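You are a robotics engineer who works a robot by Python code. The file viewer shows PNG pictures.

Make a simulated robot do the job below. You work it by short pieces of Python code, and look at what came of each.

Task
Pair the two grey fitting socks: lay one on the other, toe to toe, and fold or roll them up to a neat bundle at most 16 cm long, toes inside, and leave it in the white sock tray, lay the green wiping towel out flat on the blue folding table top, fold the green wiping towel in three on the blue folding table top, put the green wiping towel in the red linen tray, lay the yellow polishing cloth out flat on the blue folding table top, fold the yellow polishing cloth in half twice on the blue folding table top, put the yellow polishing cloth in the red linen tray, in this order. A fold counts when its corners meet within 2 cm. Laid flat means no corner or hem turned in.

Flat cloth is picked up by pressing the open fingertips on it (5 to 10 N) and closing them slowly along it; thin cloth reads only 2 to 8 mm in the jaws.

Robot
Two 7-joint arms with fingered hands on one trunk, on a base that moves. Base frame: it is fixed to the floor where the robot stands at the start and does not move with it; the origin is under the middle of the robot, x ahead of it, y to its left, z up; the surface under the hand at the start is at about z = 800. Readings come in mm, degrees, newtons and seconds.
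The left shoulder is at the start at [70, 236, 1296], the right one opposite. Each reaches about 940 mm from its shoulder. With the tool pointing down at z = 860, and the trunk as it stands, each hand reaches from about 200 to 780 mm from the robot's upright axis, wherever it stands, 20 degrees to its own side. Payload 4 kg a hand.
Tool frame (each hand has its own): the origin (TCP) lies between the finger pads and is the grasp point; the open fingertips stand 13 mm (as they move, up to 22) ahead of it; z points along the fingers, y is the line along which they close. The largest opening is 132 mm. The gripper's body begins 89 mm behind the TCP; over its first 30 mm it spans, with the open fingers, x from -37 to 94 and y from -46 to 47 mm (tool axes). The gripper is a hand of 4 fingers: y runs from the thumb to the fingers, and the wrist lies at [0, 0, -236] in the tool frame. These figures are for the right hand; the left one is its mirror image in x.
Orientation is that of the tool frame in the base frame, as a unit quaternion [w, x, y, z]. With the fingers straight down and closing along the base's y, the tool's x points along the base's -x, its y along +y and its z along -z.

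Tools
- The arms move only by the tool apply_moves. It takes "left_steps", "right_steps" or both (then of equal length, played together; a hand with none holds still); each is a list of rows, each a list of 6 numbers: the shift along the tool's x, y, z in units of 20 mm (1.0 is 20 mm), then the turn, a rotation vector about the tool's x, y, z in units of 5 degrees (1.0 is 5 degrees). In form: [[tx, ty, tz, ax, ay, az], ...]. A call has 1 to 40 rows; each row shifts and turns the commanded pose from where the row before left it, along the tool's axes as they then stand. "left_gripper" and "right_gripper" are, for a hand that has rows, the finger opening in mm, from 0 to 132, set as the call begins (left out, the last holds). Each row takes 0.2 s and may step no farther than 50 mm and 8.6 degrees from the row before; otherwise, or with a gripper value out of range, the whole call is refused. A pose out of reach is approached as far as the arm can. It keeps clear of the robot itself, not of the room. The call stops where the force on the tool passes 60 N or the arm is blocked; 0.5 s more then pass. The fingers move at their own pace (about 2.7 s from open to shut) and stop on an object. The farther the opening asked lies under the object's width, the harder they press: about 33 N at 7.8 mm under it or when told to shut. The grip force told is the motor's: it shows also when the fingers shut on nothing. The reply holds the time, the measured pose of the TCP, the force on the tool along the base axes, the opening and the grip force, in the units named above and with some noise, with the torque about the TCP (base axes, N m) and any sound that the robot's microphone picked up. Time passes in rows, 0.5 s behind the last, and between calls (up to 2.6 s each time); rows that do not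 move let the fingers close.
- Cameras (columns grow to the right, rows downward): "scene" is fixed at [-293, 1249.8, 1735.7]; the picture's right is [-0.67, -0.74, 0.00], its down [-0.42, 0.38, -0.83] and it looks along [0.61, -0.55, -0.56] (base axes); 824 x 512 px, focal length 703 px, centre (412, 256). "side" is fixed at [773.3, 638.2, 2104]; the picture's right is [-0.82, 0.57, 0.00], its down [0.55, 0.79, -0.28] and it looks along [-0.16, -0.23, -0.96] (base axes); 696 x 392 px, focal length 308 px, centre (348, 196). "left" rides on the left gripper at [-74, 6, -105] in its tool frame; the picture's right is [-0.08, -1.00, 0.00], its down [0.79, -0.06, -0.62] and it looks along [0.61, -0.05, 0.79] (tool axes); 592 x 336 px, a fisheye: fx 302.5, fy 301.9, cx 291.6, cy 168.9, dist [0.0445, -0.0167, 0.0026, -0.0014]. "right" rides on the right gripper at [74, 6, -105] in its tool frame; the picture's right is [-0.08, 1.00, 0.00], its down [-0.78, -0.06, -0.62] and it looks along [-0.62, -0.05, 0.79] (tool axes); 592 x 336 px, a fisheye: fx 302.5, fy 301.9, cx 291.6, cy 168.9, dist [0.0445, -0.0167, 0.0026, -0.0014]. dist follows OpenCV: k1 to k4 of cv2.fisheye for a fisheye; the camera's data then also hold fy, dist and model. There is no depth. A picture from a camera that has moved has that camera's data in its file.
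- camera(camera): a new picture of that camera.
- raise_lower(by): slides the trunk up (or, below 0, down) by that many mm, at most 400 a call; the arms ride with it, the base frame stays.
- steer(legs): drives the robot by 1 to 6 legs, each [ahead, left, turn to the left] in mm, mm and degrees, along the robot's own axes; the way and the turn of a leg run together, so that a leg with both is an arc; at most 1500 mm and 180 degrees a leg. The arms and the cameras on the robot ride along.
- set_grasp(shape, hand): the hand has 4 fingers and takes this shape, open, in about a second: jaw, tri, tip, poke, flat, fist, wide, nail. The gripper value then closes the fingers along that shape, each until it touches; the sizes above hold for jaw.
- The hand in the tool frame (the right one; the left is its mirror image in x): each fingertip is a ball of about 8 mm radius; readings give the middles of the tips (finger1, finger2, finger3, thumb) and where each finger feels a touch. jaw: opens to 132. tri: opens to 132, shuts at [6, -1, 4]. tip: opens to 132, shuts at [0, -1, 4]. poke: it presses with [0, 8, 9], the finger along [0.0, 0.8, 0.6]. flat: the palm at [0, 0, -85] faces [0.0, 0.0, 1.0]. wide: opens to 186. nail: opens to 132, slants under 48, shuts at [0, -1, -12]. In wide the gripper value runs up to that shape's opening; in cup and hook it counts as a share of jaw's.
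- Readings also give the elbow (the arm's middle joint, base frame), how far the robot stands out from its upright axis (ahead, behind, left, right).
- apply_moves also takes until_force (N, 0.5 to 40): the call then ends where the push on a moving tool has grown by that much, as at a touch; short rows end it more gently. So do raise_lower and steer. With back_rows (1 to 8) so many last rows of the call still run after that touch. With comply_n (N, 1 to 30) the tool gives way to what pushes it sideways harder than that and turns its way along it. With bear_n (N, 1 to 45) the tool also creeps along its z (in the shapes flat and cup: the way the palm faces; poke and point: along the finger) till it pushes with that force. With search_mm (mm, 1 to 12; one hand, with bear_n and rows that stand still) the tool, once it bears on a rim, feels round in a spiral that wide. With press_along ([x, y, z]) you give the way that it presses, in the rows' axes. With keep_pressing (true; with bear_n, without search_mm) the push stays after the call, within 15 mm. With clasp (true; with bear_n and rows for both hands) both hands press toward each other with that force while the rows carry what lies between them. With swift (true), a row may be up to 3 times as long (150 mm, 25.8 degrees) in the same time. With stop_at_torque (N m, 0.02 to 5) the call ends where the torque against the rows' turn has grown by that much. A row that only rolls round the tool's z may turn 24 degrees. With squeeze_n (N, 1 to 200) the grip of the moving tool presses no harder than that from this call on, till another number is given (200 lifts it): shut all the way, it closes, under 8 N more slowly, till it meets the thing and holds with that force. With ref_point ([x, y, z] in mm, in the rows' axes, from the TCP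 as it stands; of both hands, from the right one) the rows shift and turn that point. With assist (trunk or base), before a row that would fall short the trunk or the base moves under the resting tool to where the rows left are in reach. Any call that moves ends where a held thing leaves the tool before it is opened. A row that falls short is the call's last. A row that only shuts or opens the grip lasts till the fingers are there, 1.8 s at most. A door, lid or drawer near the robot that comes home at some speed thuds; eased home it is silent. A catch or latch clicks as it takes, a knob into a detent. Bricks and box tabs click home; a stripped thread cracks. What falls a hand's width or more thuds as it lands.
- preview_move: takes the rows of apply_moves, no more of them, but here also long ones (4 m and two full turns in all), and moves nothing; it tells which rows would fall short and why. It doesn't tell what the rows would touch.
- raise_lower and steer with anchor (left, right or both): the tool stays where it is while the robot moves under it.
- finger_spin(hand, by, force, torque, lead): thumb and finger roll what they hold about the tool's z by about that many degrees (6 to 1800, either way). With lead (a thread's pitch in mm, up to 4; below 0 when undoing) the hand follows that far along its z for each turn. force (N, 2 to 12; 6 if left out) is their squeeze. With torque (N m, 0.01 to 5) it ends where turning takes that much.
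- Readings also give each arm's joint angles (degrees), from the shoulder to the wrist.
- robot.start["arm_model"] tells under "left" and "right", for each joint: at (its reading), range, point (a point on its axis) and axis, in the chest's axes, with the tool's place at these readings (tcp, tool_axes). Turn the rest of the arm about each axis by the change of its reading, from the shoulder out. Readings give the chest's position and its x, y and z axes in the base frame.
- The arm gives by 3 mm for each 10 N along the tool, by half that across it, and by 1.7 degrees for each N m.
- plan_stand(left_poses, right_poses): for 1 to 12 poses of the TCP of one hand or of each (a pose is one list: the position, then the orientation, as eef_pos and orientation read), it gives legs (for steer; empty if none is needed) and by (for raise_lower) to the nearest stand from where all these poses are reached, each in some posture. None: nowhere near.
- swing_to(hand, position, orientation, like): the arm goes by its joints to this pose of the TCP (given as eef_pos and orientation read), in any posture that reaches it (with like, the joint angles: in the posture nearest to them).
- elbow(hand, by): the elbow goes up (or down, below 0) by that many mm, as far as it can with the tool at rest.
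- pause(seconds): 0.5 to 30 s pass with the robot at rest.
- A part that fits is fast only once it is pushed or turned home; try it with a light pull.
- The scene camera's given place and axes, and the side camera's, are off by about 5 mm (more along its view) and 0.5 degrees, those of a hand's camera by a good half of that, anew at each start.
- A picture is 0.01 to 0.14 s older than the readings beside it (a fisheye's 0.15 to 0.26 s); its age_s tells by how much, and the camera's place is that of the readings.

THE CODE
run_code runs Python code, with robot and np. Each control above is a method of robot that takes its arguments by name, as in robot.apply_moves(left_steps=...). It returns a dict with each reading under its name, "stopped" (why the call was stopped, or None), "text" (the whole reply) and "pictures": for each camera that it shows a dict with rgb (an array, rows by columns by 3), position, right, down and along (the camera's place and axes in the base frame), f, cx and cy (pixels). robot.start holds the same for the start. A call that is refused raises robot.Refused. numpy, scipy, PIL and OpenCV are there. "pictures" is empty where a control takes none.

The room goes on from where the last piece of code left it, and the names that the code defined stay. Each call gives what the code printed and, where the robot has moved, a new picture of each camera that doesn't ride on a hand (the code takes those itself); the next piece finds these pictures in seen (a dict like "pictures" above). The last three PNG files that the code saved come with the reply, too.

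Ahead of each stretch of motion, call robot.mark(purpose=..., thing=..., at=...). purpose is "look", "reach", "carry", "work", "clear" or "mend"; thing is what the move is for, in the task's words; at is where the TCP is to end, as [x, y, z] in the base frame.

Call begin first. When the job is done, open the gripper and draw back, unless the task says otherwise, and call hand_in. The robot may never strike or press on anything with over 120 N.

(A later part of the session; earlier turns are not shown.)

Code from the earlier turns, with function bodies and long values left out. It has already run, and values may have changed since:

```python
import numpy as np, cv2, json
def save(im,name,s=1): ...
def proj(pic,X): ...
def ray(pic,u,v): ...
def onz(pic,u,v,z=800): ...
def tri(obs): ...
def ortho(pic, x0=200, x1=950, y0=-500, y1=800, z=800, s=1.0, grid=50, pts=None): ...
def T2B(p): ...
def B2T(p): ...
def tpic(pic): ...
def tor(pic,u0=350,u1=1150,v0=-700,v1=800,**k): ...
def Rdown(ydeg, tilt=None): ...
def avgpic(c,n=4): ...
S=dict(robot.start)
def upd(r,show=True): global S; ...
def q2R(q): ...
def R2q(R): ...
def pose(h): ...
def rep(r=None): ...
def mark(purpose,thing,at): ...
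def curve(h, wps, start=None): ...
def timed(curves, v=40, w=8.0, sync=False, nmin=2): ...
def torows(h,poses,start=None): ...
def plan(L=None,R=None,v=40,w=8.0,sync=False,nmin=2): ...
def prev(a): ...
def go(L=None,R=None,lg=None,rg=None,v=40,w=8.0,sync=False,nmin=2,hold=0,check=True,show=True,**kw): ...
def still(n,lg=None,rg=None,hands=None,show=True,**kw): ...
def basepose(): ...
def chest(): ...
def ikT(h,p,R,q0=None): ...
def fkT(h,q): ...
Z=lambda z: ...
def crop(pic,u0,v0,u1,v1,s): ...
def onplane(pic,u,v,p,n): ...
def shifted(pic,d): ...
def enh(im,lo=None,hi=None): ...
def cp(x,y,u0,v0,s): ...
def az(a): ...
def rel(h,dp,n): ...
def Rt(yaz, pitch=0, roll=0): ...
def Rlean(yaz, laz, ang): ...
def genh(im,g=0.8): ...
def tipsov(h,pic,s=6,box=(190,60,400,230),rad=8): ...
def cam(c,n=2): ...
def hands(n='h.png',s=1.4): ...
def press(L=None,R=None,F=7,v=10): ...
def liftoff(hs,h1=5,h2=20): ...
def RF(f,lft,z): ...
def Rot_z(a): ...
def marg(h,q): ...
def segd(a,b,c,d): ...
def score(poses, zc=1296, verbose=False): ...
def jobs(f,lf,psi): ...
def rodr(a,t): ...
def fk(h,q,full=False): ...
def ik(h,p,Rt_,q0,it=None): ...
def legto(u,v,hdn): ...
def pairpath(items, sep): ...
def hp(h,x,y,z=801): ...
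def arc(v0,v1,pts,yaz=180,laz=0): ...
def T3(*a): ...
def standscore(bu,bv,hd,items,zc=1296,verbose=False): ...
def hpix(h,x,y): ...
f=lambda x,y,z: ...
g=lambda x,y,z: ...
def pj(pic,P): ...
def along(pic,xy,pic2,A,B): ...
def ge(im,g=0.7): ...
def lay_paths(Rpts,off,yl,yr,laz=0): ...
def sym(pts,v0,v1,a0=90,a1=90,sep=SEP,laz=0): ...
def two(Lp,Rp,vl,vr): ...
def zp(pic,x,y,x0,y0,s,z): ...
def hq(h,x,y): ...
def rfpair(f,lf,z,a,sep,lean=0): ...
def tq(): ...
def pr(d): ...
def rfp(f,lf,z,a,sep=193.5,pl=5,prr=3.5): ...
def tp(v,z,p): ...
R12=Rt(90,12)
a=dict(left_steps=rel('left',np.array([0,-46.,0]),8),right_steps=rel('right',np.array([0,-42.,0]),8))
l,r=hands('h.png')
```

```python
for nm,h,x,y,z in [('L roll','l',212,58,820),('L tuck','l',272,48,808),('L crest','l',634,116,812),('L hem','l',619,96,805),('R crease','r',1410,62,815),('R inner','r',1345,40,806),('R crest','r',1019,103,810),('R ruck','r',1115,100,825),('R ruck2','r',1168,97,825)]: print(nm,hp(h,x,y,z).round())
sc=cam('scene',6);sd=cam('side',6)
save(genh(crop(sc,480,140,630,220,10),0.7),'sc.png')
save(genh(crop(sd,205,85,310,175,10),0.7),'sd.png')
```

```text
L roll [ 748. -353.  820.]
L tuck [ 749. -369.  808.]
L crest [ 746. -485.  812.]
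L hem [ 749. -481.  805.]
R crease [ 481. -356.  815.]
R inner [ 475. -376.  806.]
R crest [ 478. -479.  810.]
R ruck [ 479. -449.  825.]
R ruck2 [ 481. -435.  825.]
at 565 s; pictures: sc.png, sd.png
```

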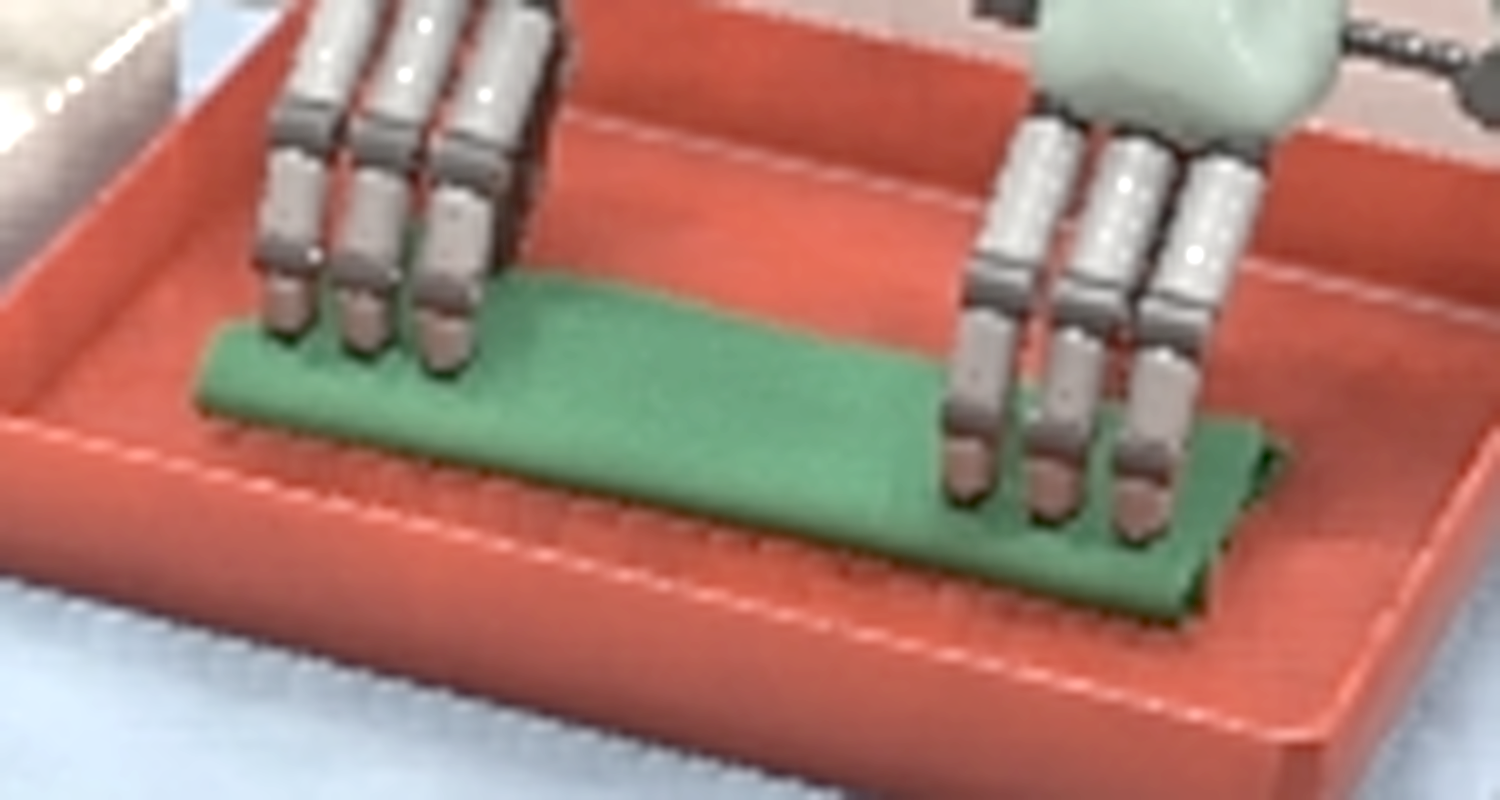

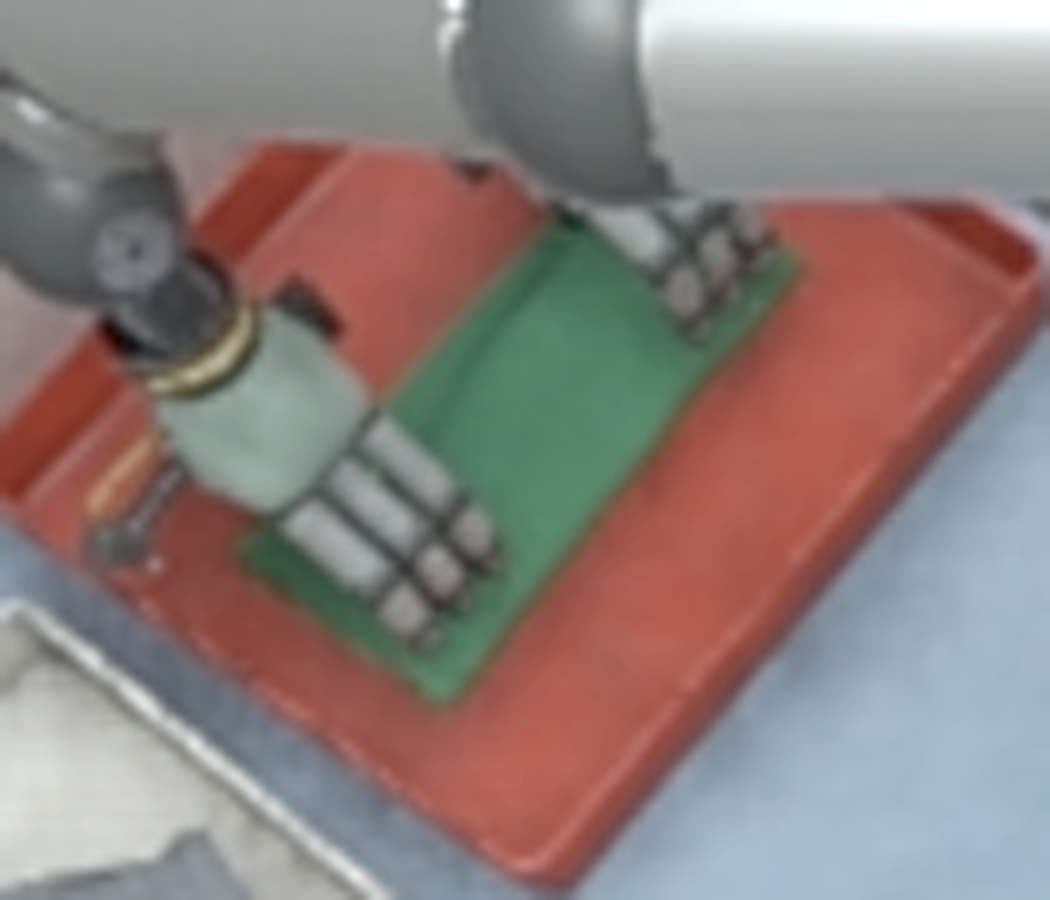

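```python
def thumbpose(u,vt,zt,p,yaz=90,ty=-51,tz=3.5):
    R=Rt(yaz,p);return (np.array([u,vt,zt])-R@np.array([0,ty,tz]),R)
for h in ['left','right']:
    p,R=pose(h);print(h,(p+R@np.array([0,-51,3.5])).round(1))
pl,Rl=pose('left');tl=pl+Rl@np.array([0,-51,3.5]);pr_,Rr=pose('right');tr=pr_+Rr@np.array([0,-51,3.5])
for pe in (9,7,5):
    L=[thumbpose(tl[0],tl[1]-24*s,tl[2]-0.8,12+(pe-12)*s) for s in (0.5,1)]
    R=[thumbpose(tr[0],tr[1]-28*s,tr[2]-0.8,12) for s in (0.5,1)]
    print(pe,prev(plan(L,R,5,3,True,2)))
print(S['chest position'] if 'chest position' in S else [k for k in S if 'chest' in k])
```

```text
left [ 706.3 -470.4  815.7]
right [ 516.6 -469.8  814.9]
9 True
7 True
5 True
[195.8, 63.7, 1294.2]
at 565 s; pictures: scene, side
```

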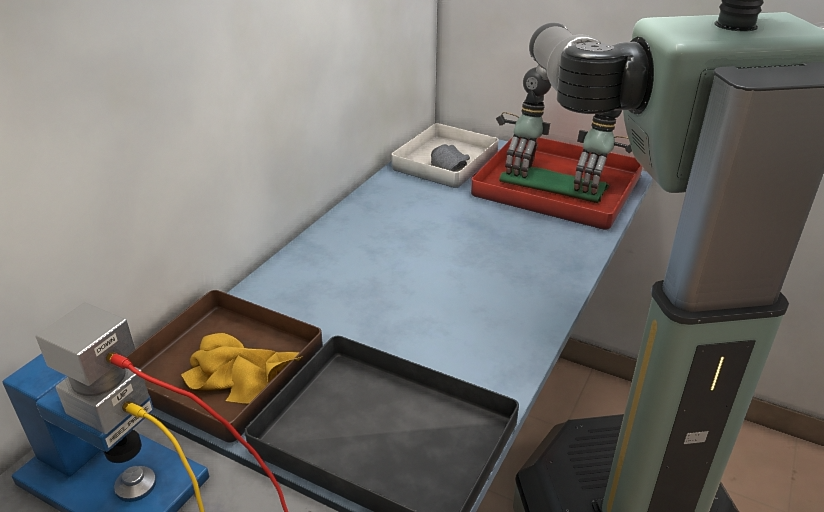

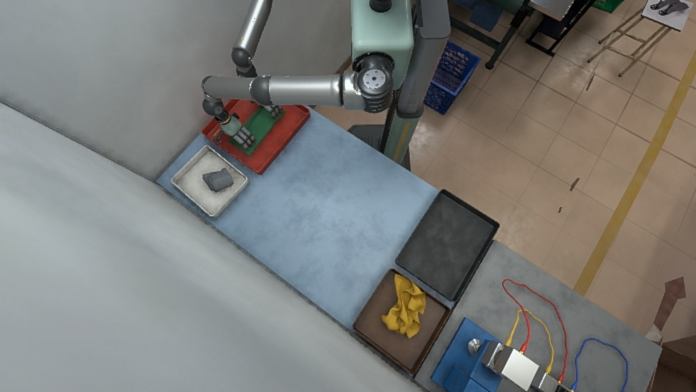

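```python
mark('work','green wiping towel',[611,-445,827])
L=[thumbpose(tl[0],tl[1]-24*s,tl[2],12-4*s) for s in (0.5,1)]
R=[thumbpose(tr[0],tr[1]-28*s,tr[2],12) for s in (0.5,1)]
go(L=L,R=R,v=5,w=3,sync=True,bear_n=3)
l,r=hands('h.png')
save(genh(np.vstack([crop(l,100,15,480,125,4),crop(r,110,15,490,125,4)]),0.5),'hz.png')
```

```text
t 566.8 stopped: None
   > left joints allow a turn about the tool's z of: [100.0, -260.0]
   > right joints allow a turn about the tool's z of: [180.0, -200.0]
   > stops so far: 1, the hardest at 92 N
  left [ 708.5 -443.6  826.5] yaz 90.1 z [ 0.    0.14 -0.99] F [-0.8  1.   2.2] open 83.6 grip 0.0 q [84, -5, -137, 30, -67, 36, -84]
  right [ 515.1 -448.9  828.4] yaz 90.0 z [-0.    0.2  -0.98] F [-1.1  1.3  7.6] open 84.2 grip 0.0 q [88, 5, -119, 67, -60, 20, 12]
at 567 s; pictures: scene, side, h.png, hz.png
```

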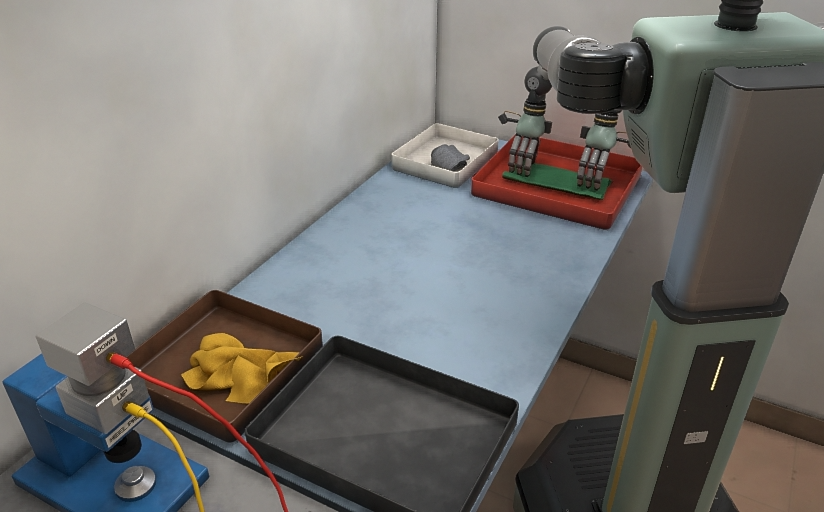

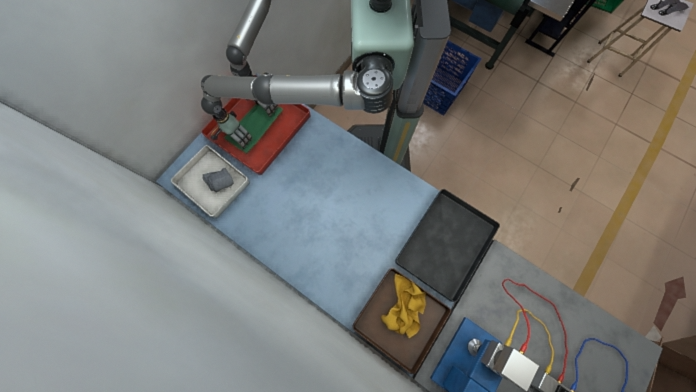

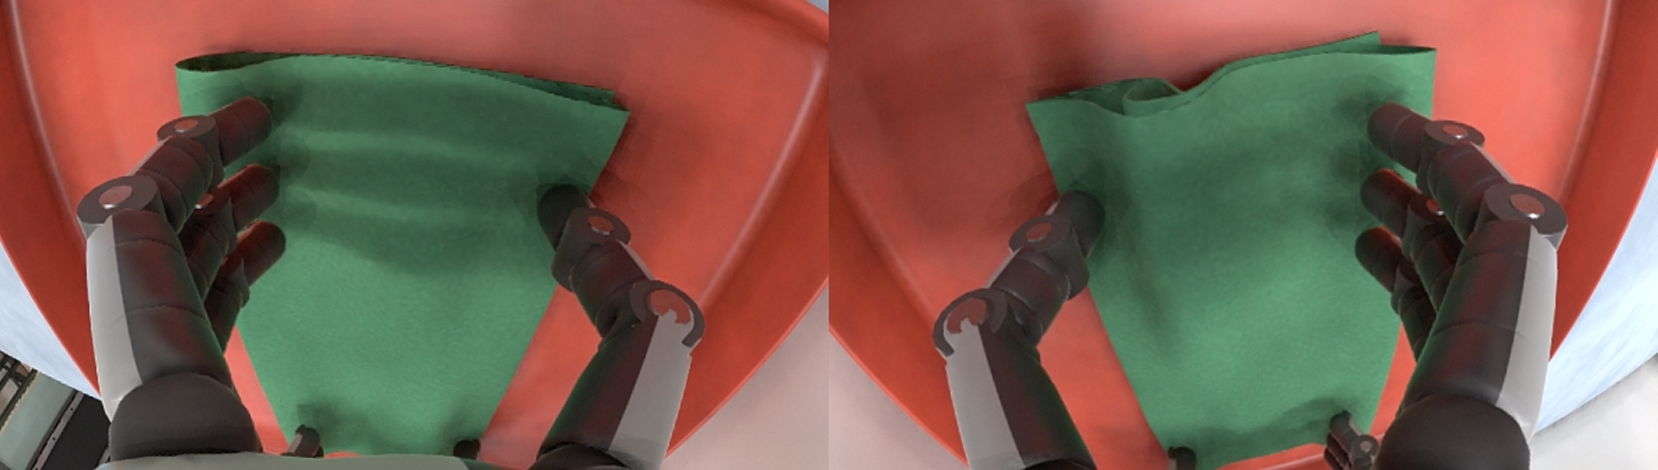

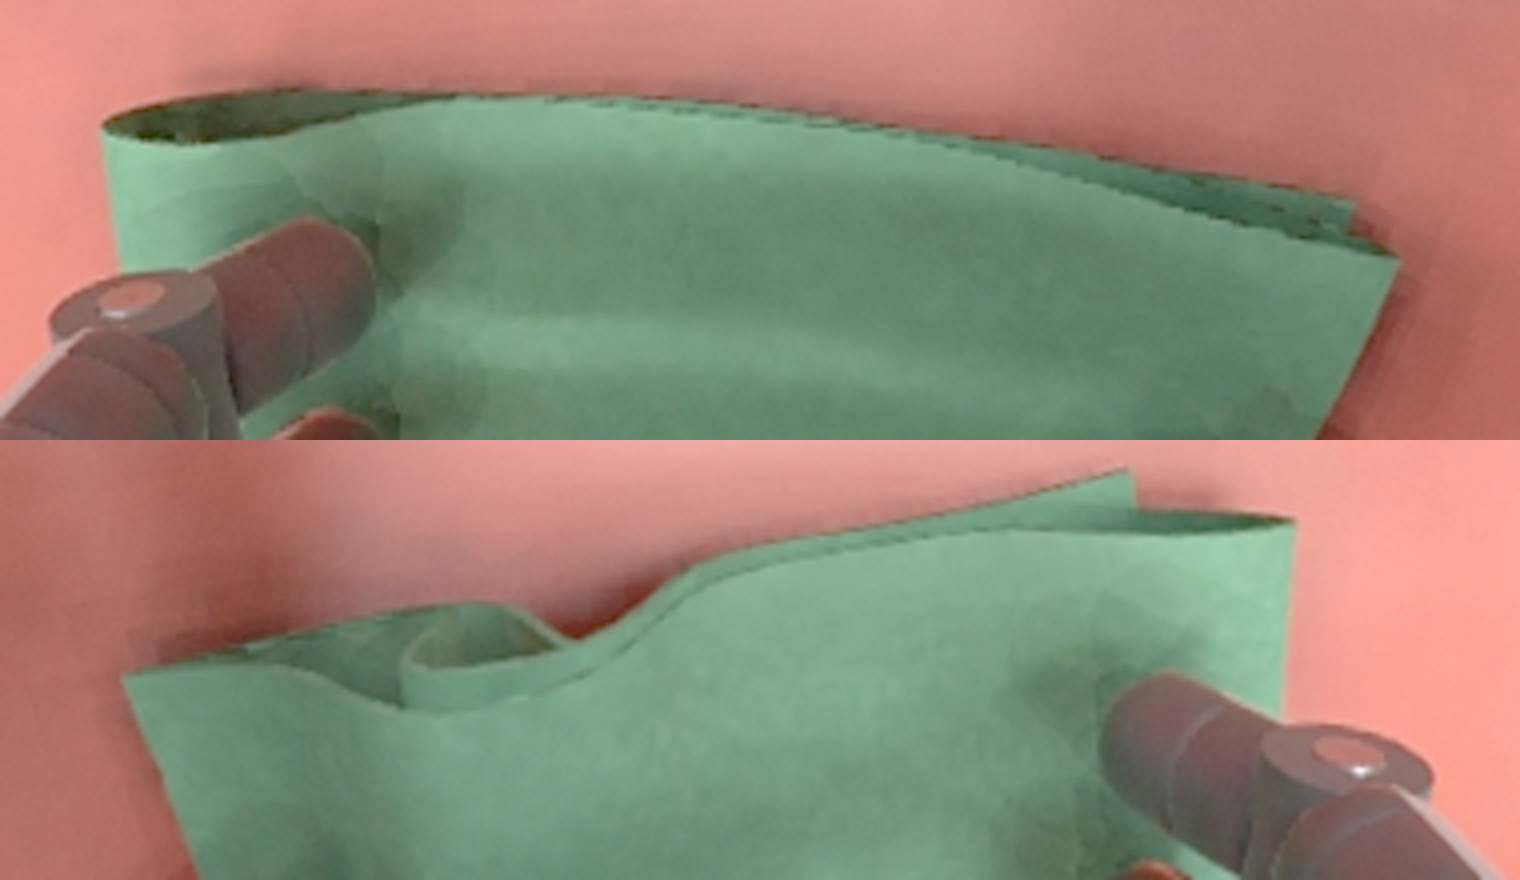

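```python
for nm,h,x,y,z in [('L crease','l',176,66,815),('L crest','l',629,111,812),('L hem','l',615,91,805),('R crease','r',1437,49,812),('R inner','r',1379,31,807),('R crest','r',1026,104,810),('R ruck','r',1124,98,822),('R ruck2','r',1185,92,822)]: print(nm,hp(h,x,y,z).round())
l=cam('left',6);r=cam('right',6)
save(genh(np.vstack([crop(l,115,25,275,75,9),crop(r,130,40,290,100,9)]),0.45),'hz.png')
```

```text
L crease [ 744. -362.  815.]
L crest [ 745. -506.  812.]
L hem [ 749. -503.  805.]
R crease [ 477. -371.  812.]
R inner [ 472. -392.  807.]
R crest [ 478. -505.  810.]
R ruck [ 479. -474.  822.]
R ruck2 [ 481. -458.  822.]
at 567 s; pictures: hz.png
```

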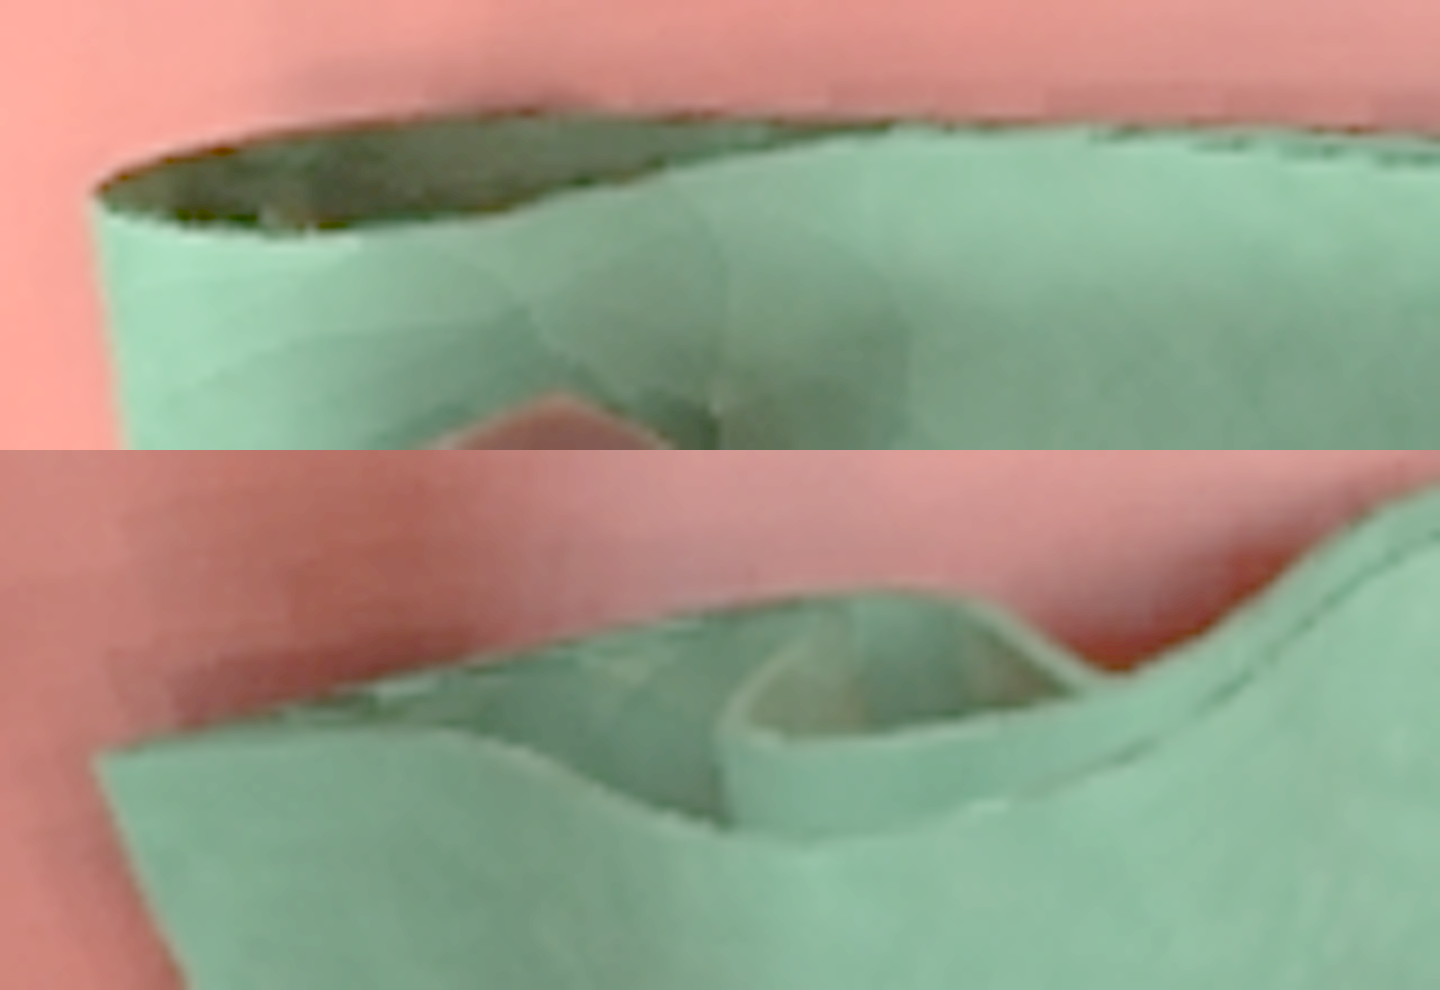

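```python
mark('mend','green wiping towel',[497,-492,860])
p,R=pose('right')
go(R=[(p+Z(14),R),((508,-462,862),Rt(90,13))],v=12,show=False)
go(R=[((497,-497,858),Rt(90,16))],rg=3,v=4,w=2)
r=cam('right',4);l=cam('left',2)
save(genh(np.hstack([l['rgb'],r['rgb']]),0.6),'h.png',1.4)
sc=cam('scene',4)
save(genh(crop(sc,480,130,630,220,10),0.7),'sc.png')
print(S['right_fingertips'])
```

```text
t 571.3 stopped: None
   > right joints allow a turn about the tool's z of: [180.0, -190.0]
   > stops so far: 1, the hardest at 92 N
  left [ 707.3 -445.8  826.3] yaz 90.1 z [ 0.01  0.14 -0.99] F [-0.2  0.1  2.9] open 83.8 grip 0.1 q [84, -4, -136, 30, -67, 35, -84]
  right [ 497.5 -499.2  855.8] yaz 89.5 z [ 0.    0.27 -0.96] F [ 1.1 -0.6 -0.6] open 15.8 grip 0.0 q [90, 8, -120, 62, -62, 29, 4]
[[22.9, 12.6, 4.6], [-0.5, 13.4, 6.2], [-23.2, 13.0, 6.0], [0.3, -21.8, 4.0]]
at 572 s; pictures: scene, side, h.png, sc.png
```

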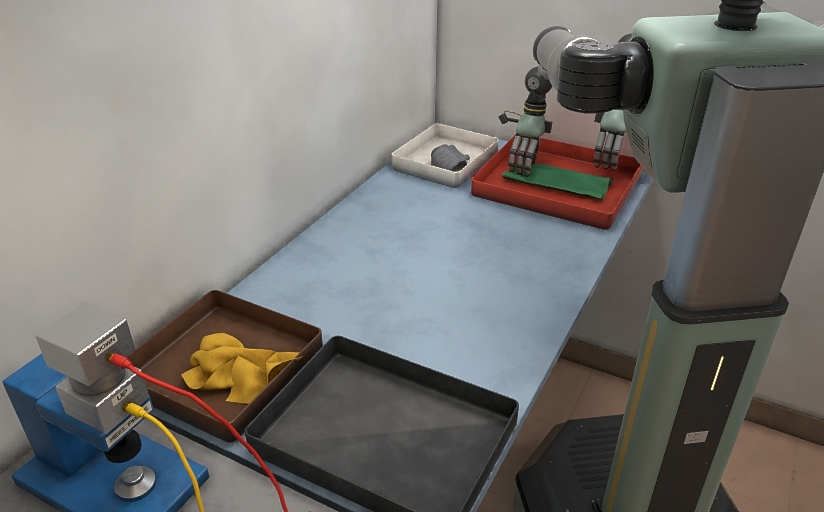

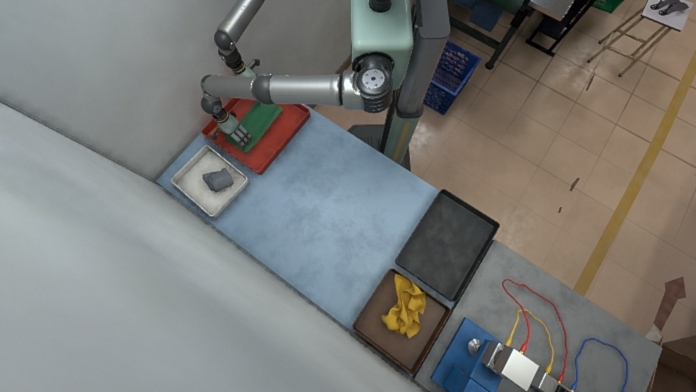

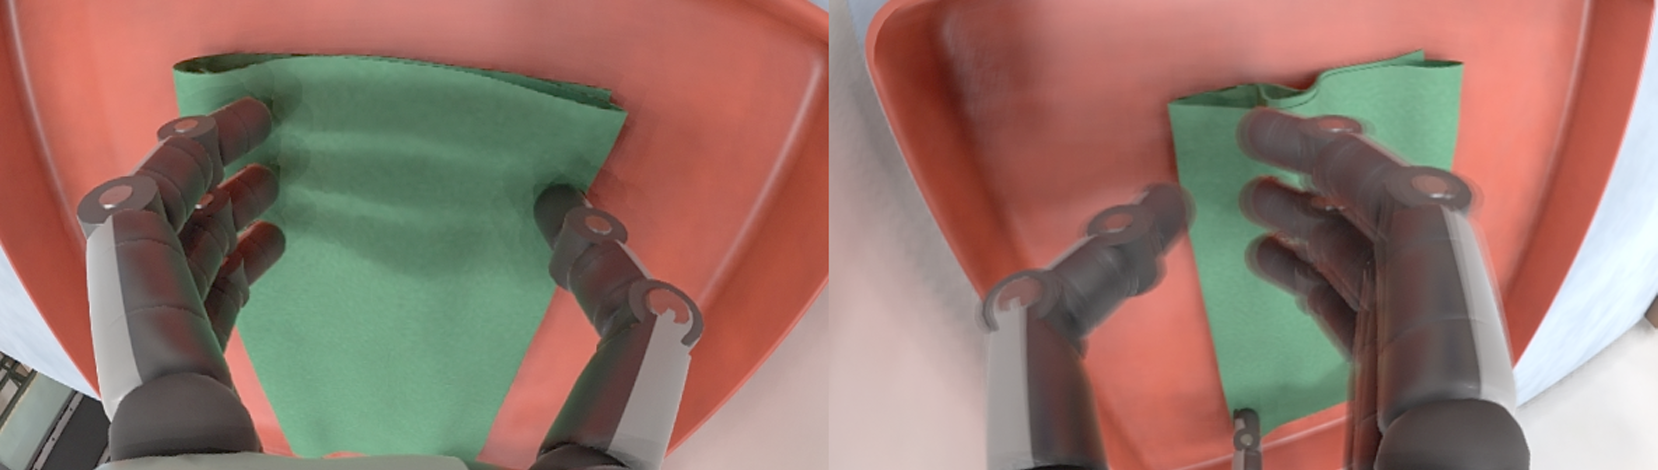

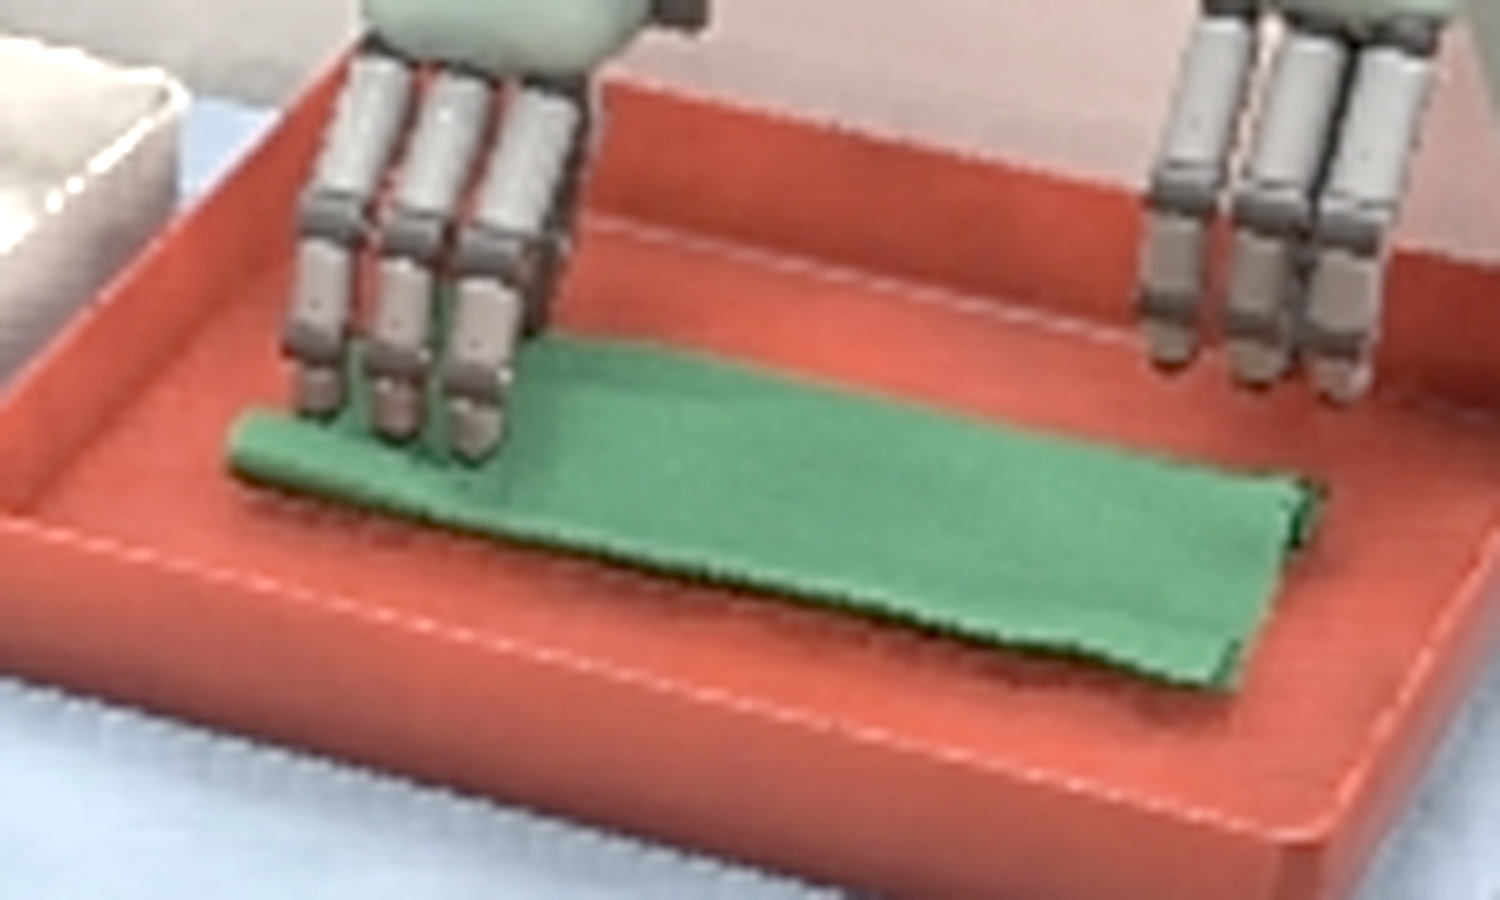

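```python
r=cam('right',5)
save(genh(crop(r,215,20,475,130,6),0.5),'hz.png')
```

```text
at 572 s; pictures: hz.png
```

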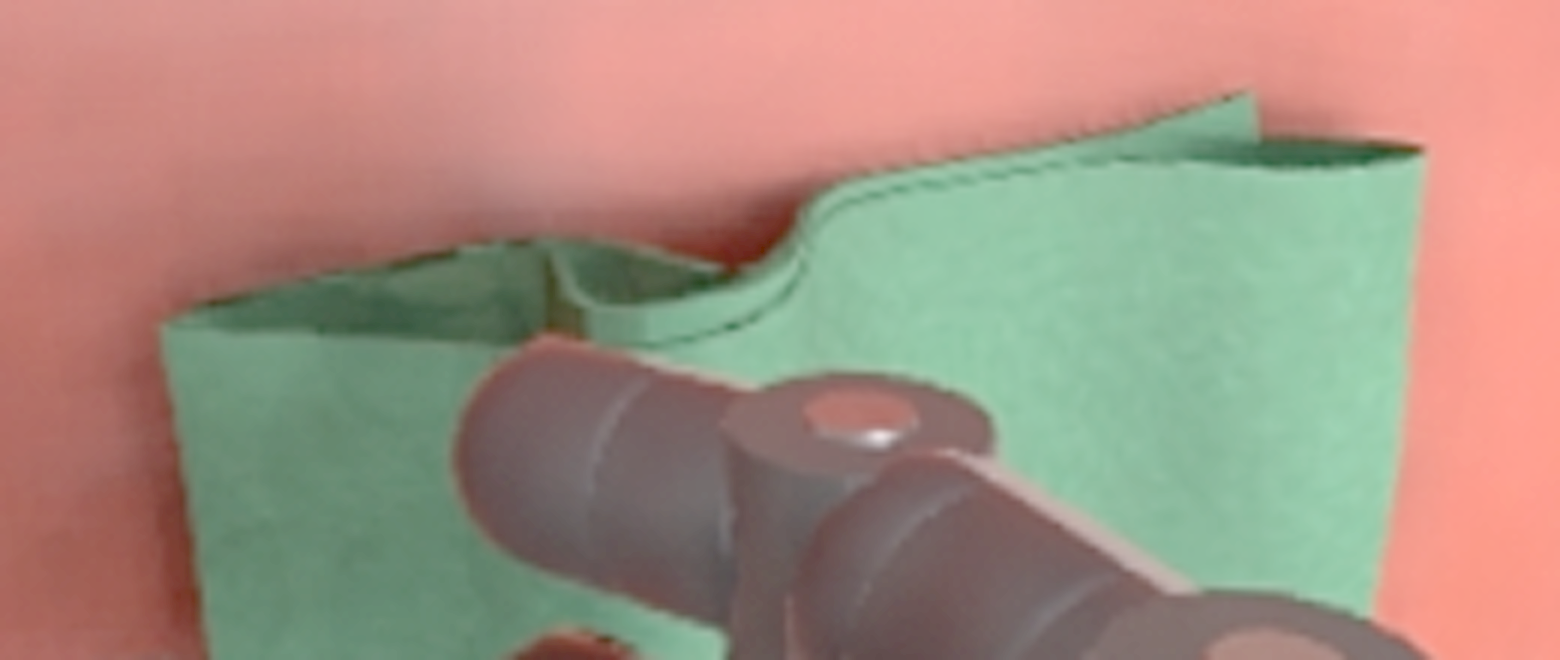

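```python
for nm,x,y,z in [('crest',162,325,810),('hump foot',548,245,807),('hump top L',590,308,824),('hump top R',770,285,824),('foot R',820,195,808),('inner',1255,92,807),('crease',1424,152,812)]: print(nm,zp(r,x,y,215,20,6,z))
print(T3((r,)+cp(1424,152,215,20,6),(sc,)+cp(1238,688,480,130,10)))
print('crest along',[hp('r',x,y,810).round() for x,y in [(1168,104),(1178,170),(1195,260),(1215,340)]])
```

```text
crest [ 477.7 -508.3  810. ]
hump foot [ 477.7 -472.1  807. ]
hump top L [ 478.2 -474.2  824. ]
hump top R [ 478.6 -457.7  824. ]
foot R [ 476.2 -445.   808. ]
inner [ 469.8 -392.4  807. ]
crease [ 476.1 -371.1  812. ]
[ 468.1 -379.1  818.2]
crest along [array([ 478., -508.,  810.]), array([ 506., -509.,  810.]), array([ 554., -509.,  810.]), array([ 616., -506.,  810.])]
at 572 s; pictures: none, as the robot has not moved
```

```python
print(B2T(S['right_elbow']).round())
mark('mend','green wiping towel',[498,-490,822])
def tpo(O,p,vt=-500.5,zt=815.5,u=499): return thumbpose(u,vt,zt,p,ty=-(O/2+10),tz=3.5)
go(R=[tpo(3,18,-505,828),tpo(3,18,-502,819)],v=8,show=False)
press(R=tpo(3,18,-500.5,816.5),F=4);tq()
r=cam('right',2)
save(genh(crop(r,195,20,495,170,5),0.5),'hz.png')
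```

```text
[ 241. -494. 1280.]
t 575.2 stopped: None
   > left_mean force: [0.27, -0.13, 3.59]
   > right_mean force: [-0.02, -0.34, 2.31]
   > right joints allow a turn about the tool's z of: [190.0, -190.0]
   > stops so far: 1, the hardest at 92 N
  left [ 707.4 -445.6  826.4] yaz 90.1 z [ 0.01  0.14 -0.99] F [0.6 0.7 2.7] open 83.8 grip 0.1 q [84, -4, -136, 30, -67, 35, -84]
  right [ 499.5 -489.7  821.5] yaz 90.0 z [-0.01  0.31 -0.95] F [-0.2  0.1  3. ] open 3.9 grip 0.2 q [86, 5, -122, 55, -60, 32, 1]
right torque in tool axes [ 0.05 -0.   -0.  ]
left tq [0.19 0.01 0.  ] Fz 2.7 tips [[-22.5, 49.9, 5.0], [-0.1, 49.5, 4.9], [23.0, 48.4, 4.9], [-0.7, -51.9, 3.8]]
right tq [ 0.05 -0.   -0.  ] Fz 3.0 tips [[22.9, 9.3, 5.2], [-0.1, 8.8, 4.5], [-22.9, 8.4, 5.0], [0.2, -9.9, 4.0]]
at 575 s; pictures: scene, side, hz.png
```

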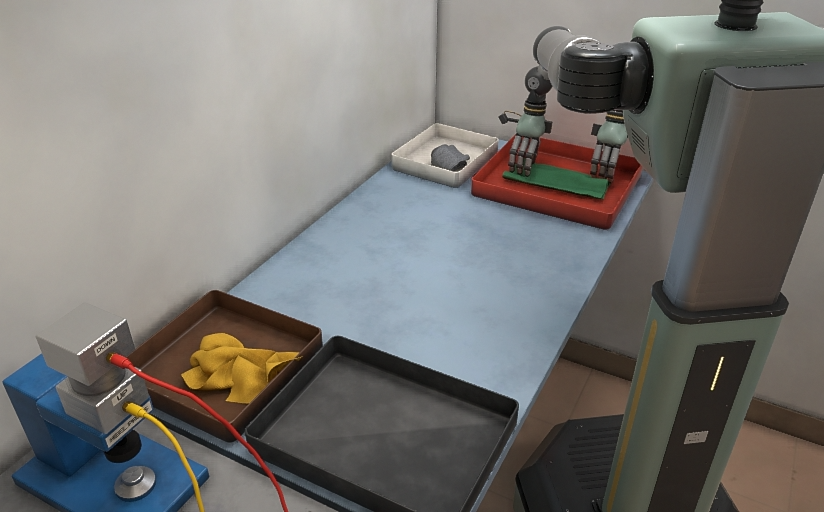

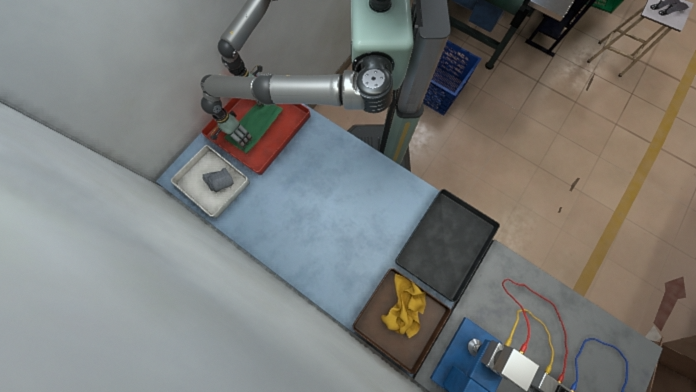

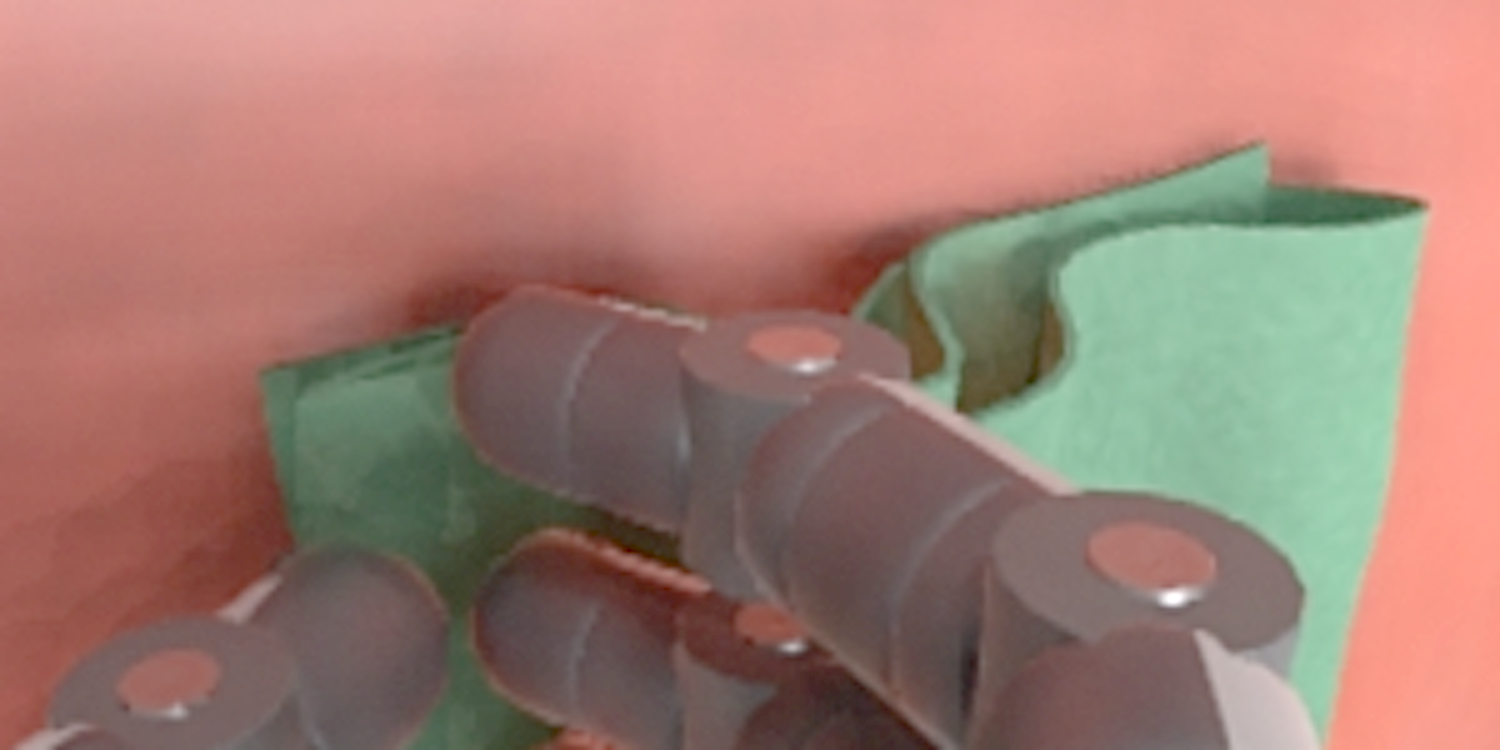

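```python
for nm,x,y,z in [('hem',262,373,806),('crest',295,385,809),('bottom foot',900,265,806),('inner foot',915,262,808),('top foot',1060,265,810),('top nose',1072,335,822),('inner',1267,142,807),('crease',1428,205,812)]: print(nm,zp(r,x,y,195,20,5,z))
r=cam('right',6)
save(genh(crop(r,235,60,425,130,8),0.45),'hz.png')
sc=cam('scene',6)
save(genh(crop(sc,560,150,630,210,16),0.7),'sc.png')
```

```text
hem [ 479.1 -502.9  806. ]
crest [ 479.6 -500.7  809. ]
bottom foot [ 479.9 -440.8  806. ]
inner foot [ 479.  -440.4  808. ]
top foot [ 480.6 -424.3  810. ]
top nose [ 482.4 -431.7  822. ]
inner [ 470.5 -394.3  807. ]
crease [ 477.6 -370.7  812. ]
at 575 s; pictures: hz.png, sc.png
```

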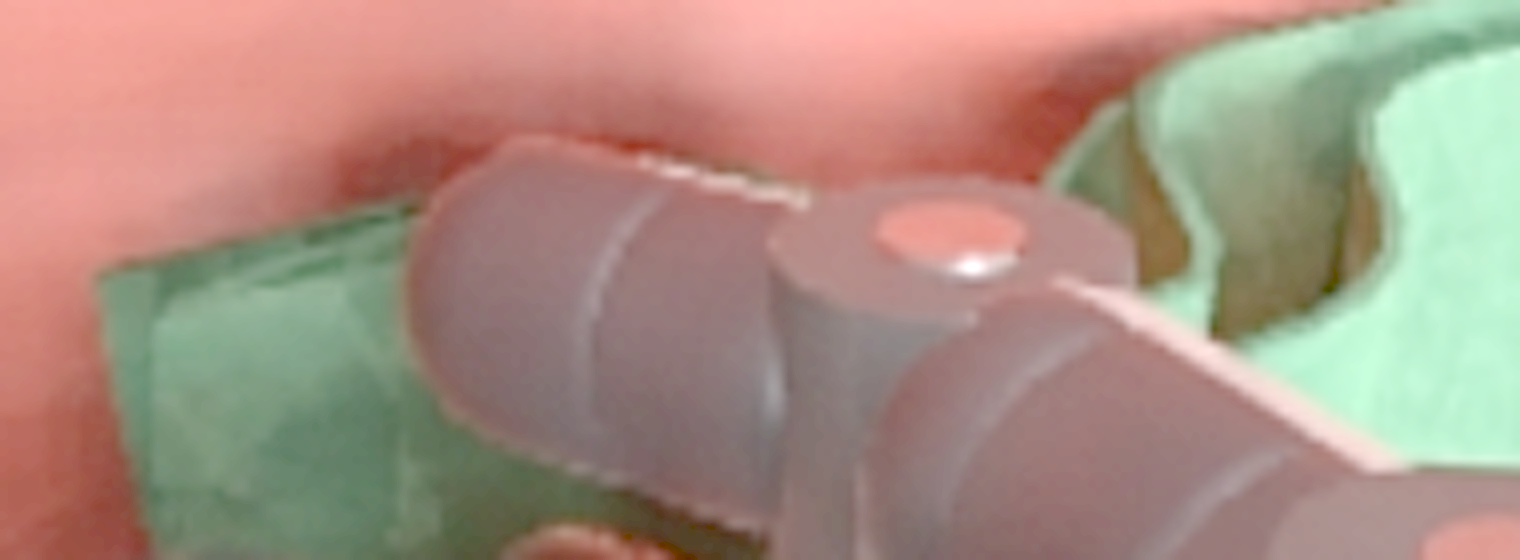

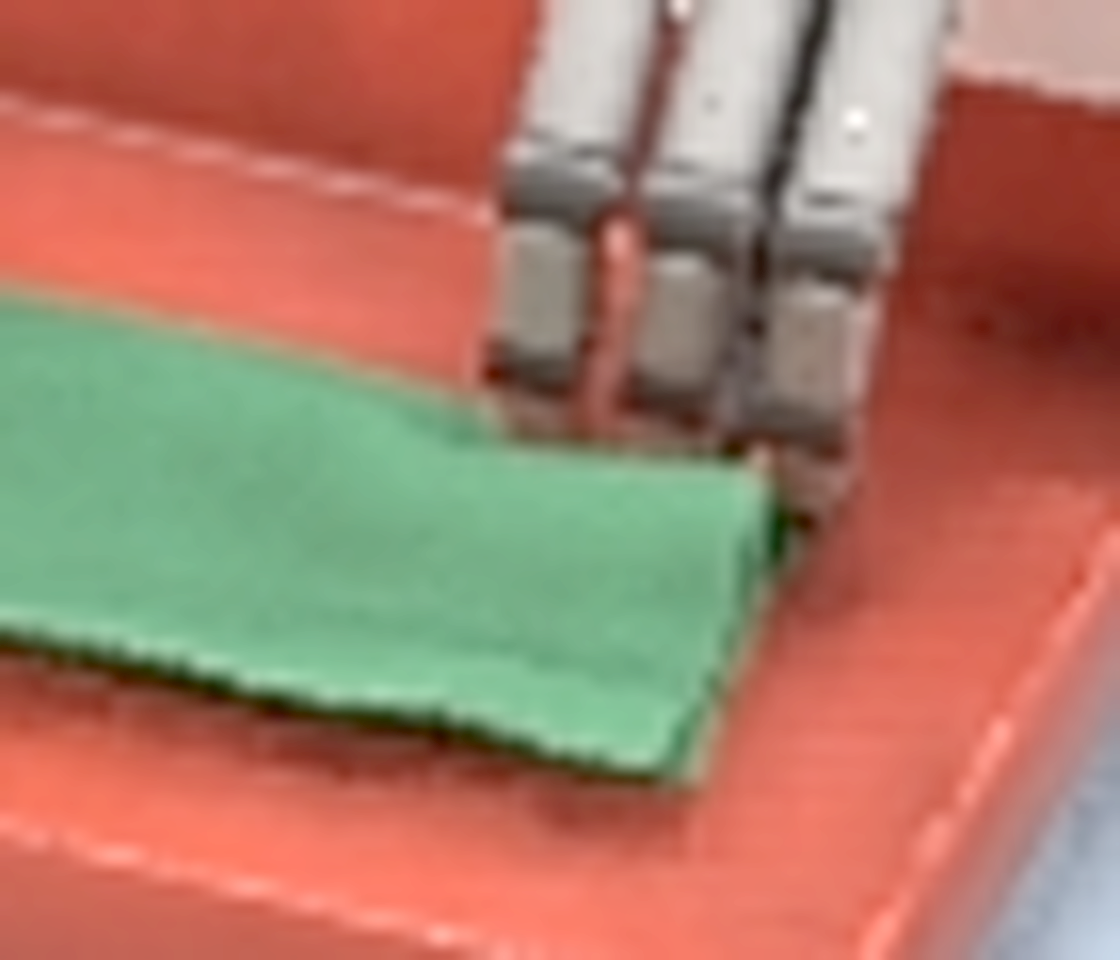

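```python
mark('mend','green wiping towel',[472,-355,838])
p,R=pose('right')
go(R=[(p+np.array([0,-4,14.]),R),(p+np.array([-2,-2,40.]),R)],v=14,show=False)
go(R=[tpo(70,10,-440,852,484),tpo(70,8,-402,840,471),tpo(70,8,-399,826,470)],rg=70,v=14,w=3)
r=cam('right',4)
save(genh(crop(r,100,60,330,200,6.5),0.5),'hz.png')
save(genh(r['rgb'],0.6),'h.png',2);tq()
```

```text
t 579.1 stopped: None
   > right joints allow a turn about the tool's z of: [150.0, -220.0]
   > stops so far: 1, the hardest at 92 N
  left [ 707.8 -444.4  826. ] yaz 90.1 z [ 0.    0.14 -0.99] F [-0.4 -0.3  1.8] open 83.4 grip 0.0 q [84, -5, -137, 29, -66, 37, -84]
  right [ 467.9 -355.7  835.8] yaz 90.0 z [ 0.    0.15 -0.99] F [ 0.1  0.5 -0.2] open 70.1 grip 0.0 q [87, 11, -113, 94, -62, 3, 29]
left tq [ 0.16 -0.02  0.01] Fz 1.8 tips [[-22.5, 49.9, 5.0], [-0.1, 49.5, 4.9], [23.0, 48.4, 4.9], [0.2, -51.8, 2.8]]
right tq [0.02 0.01 0.01] Fz -0.2 tips [[23.3, 43.0, 5.0], [0.2, 43.3, 6.2], [-23.3, 43.2, 5.1], [0.6, -44.4, 4.0]]
at 579 s; pictures: scene, side, hz.png, h.png
```

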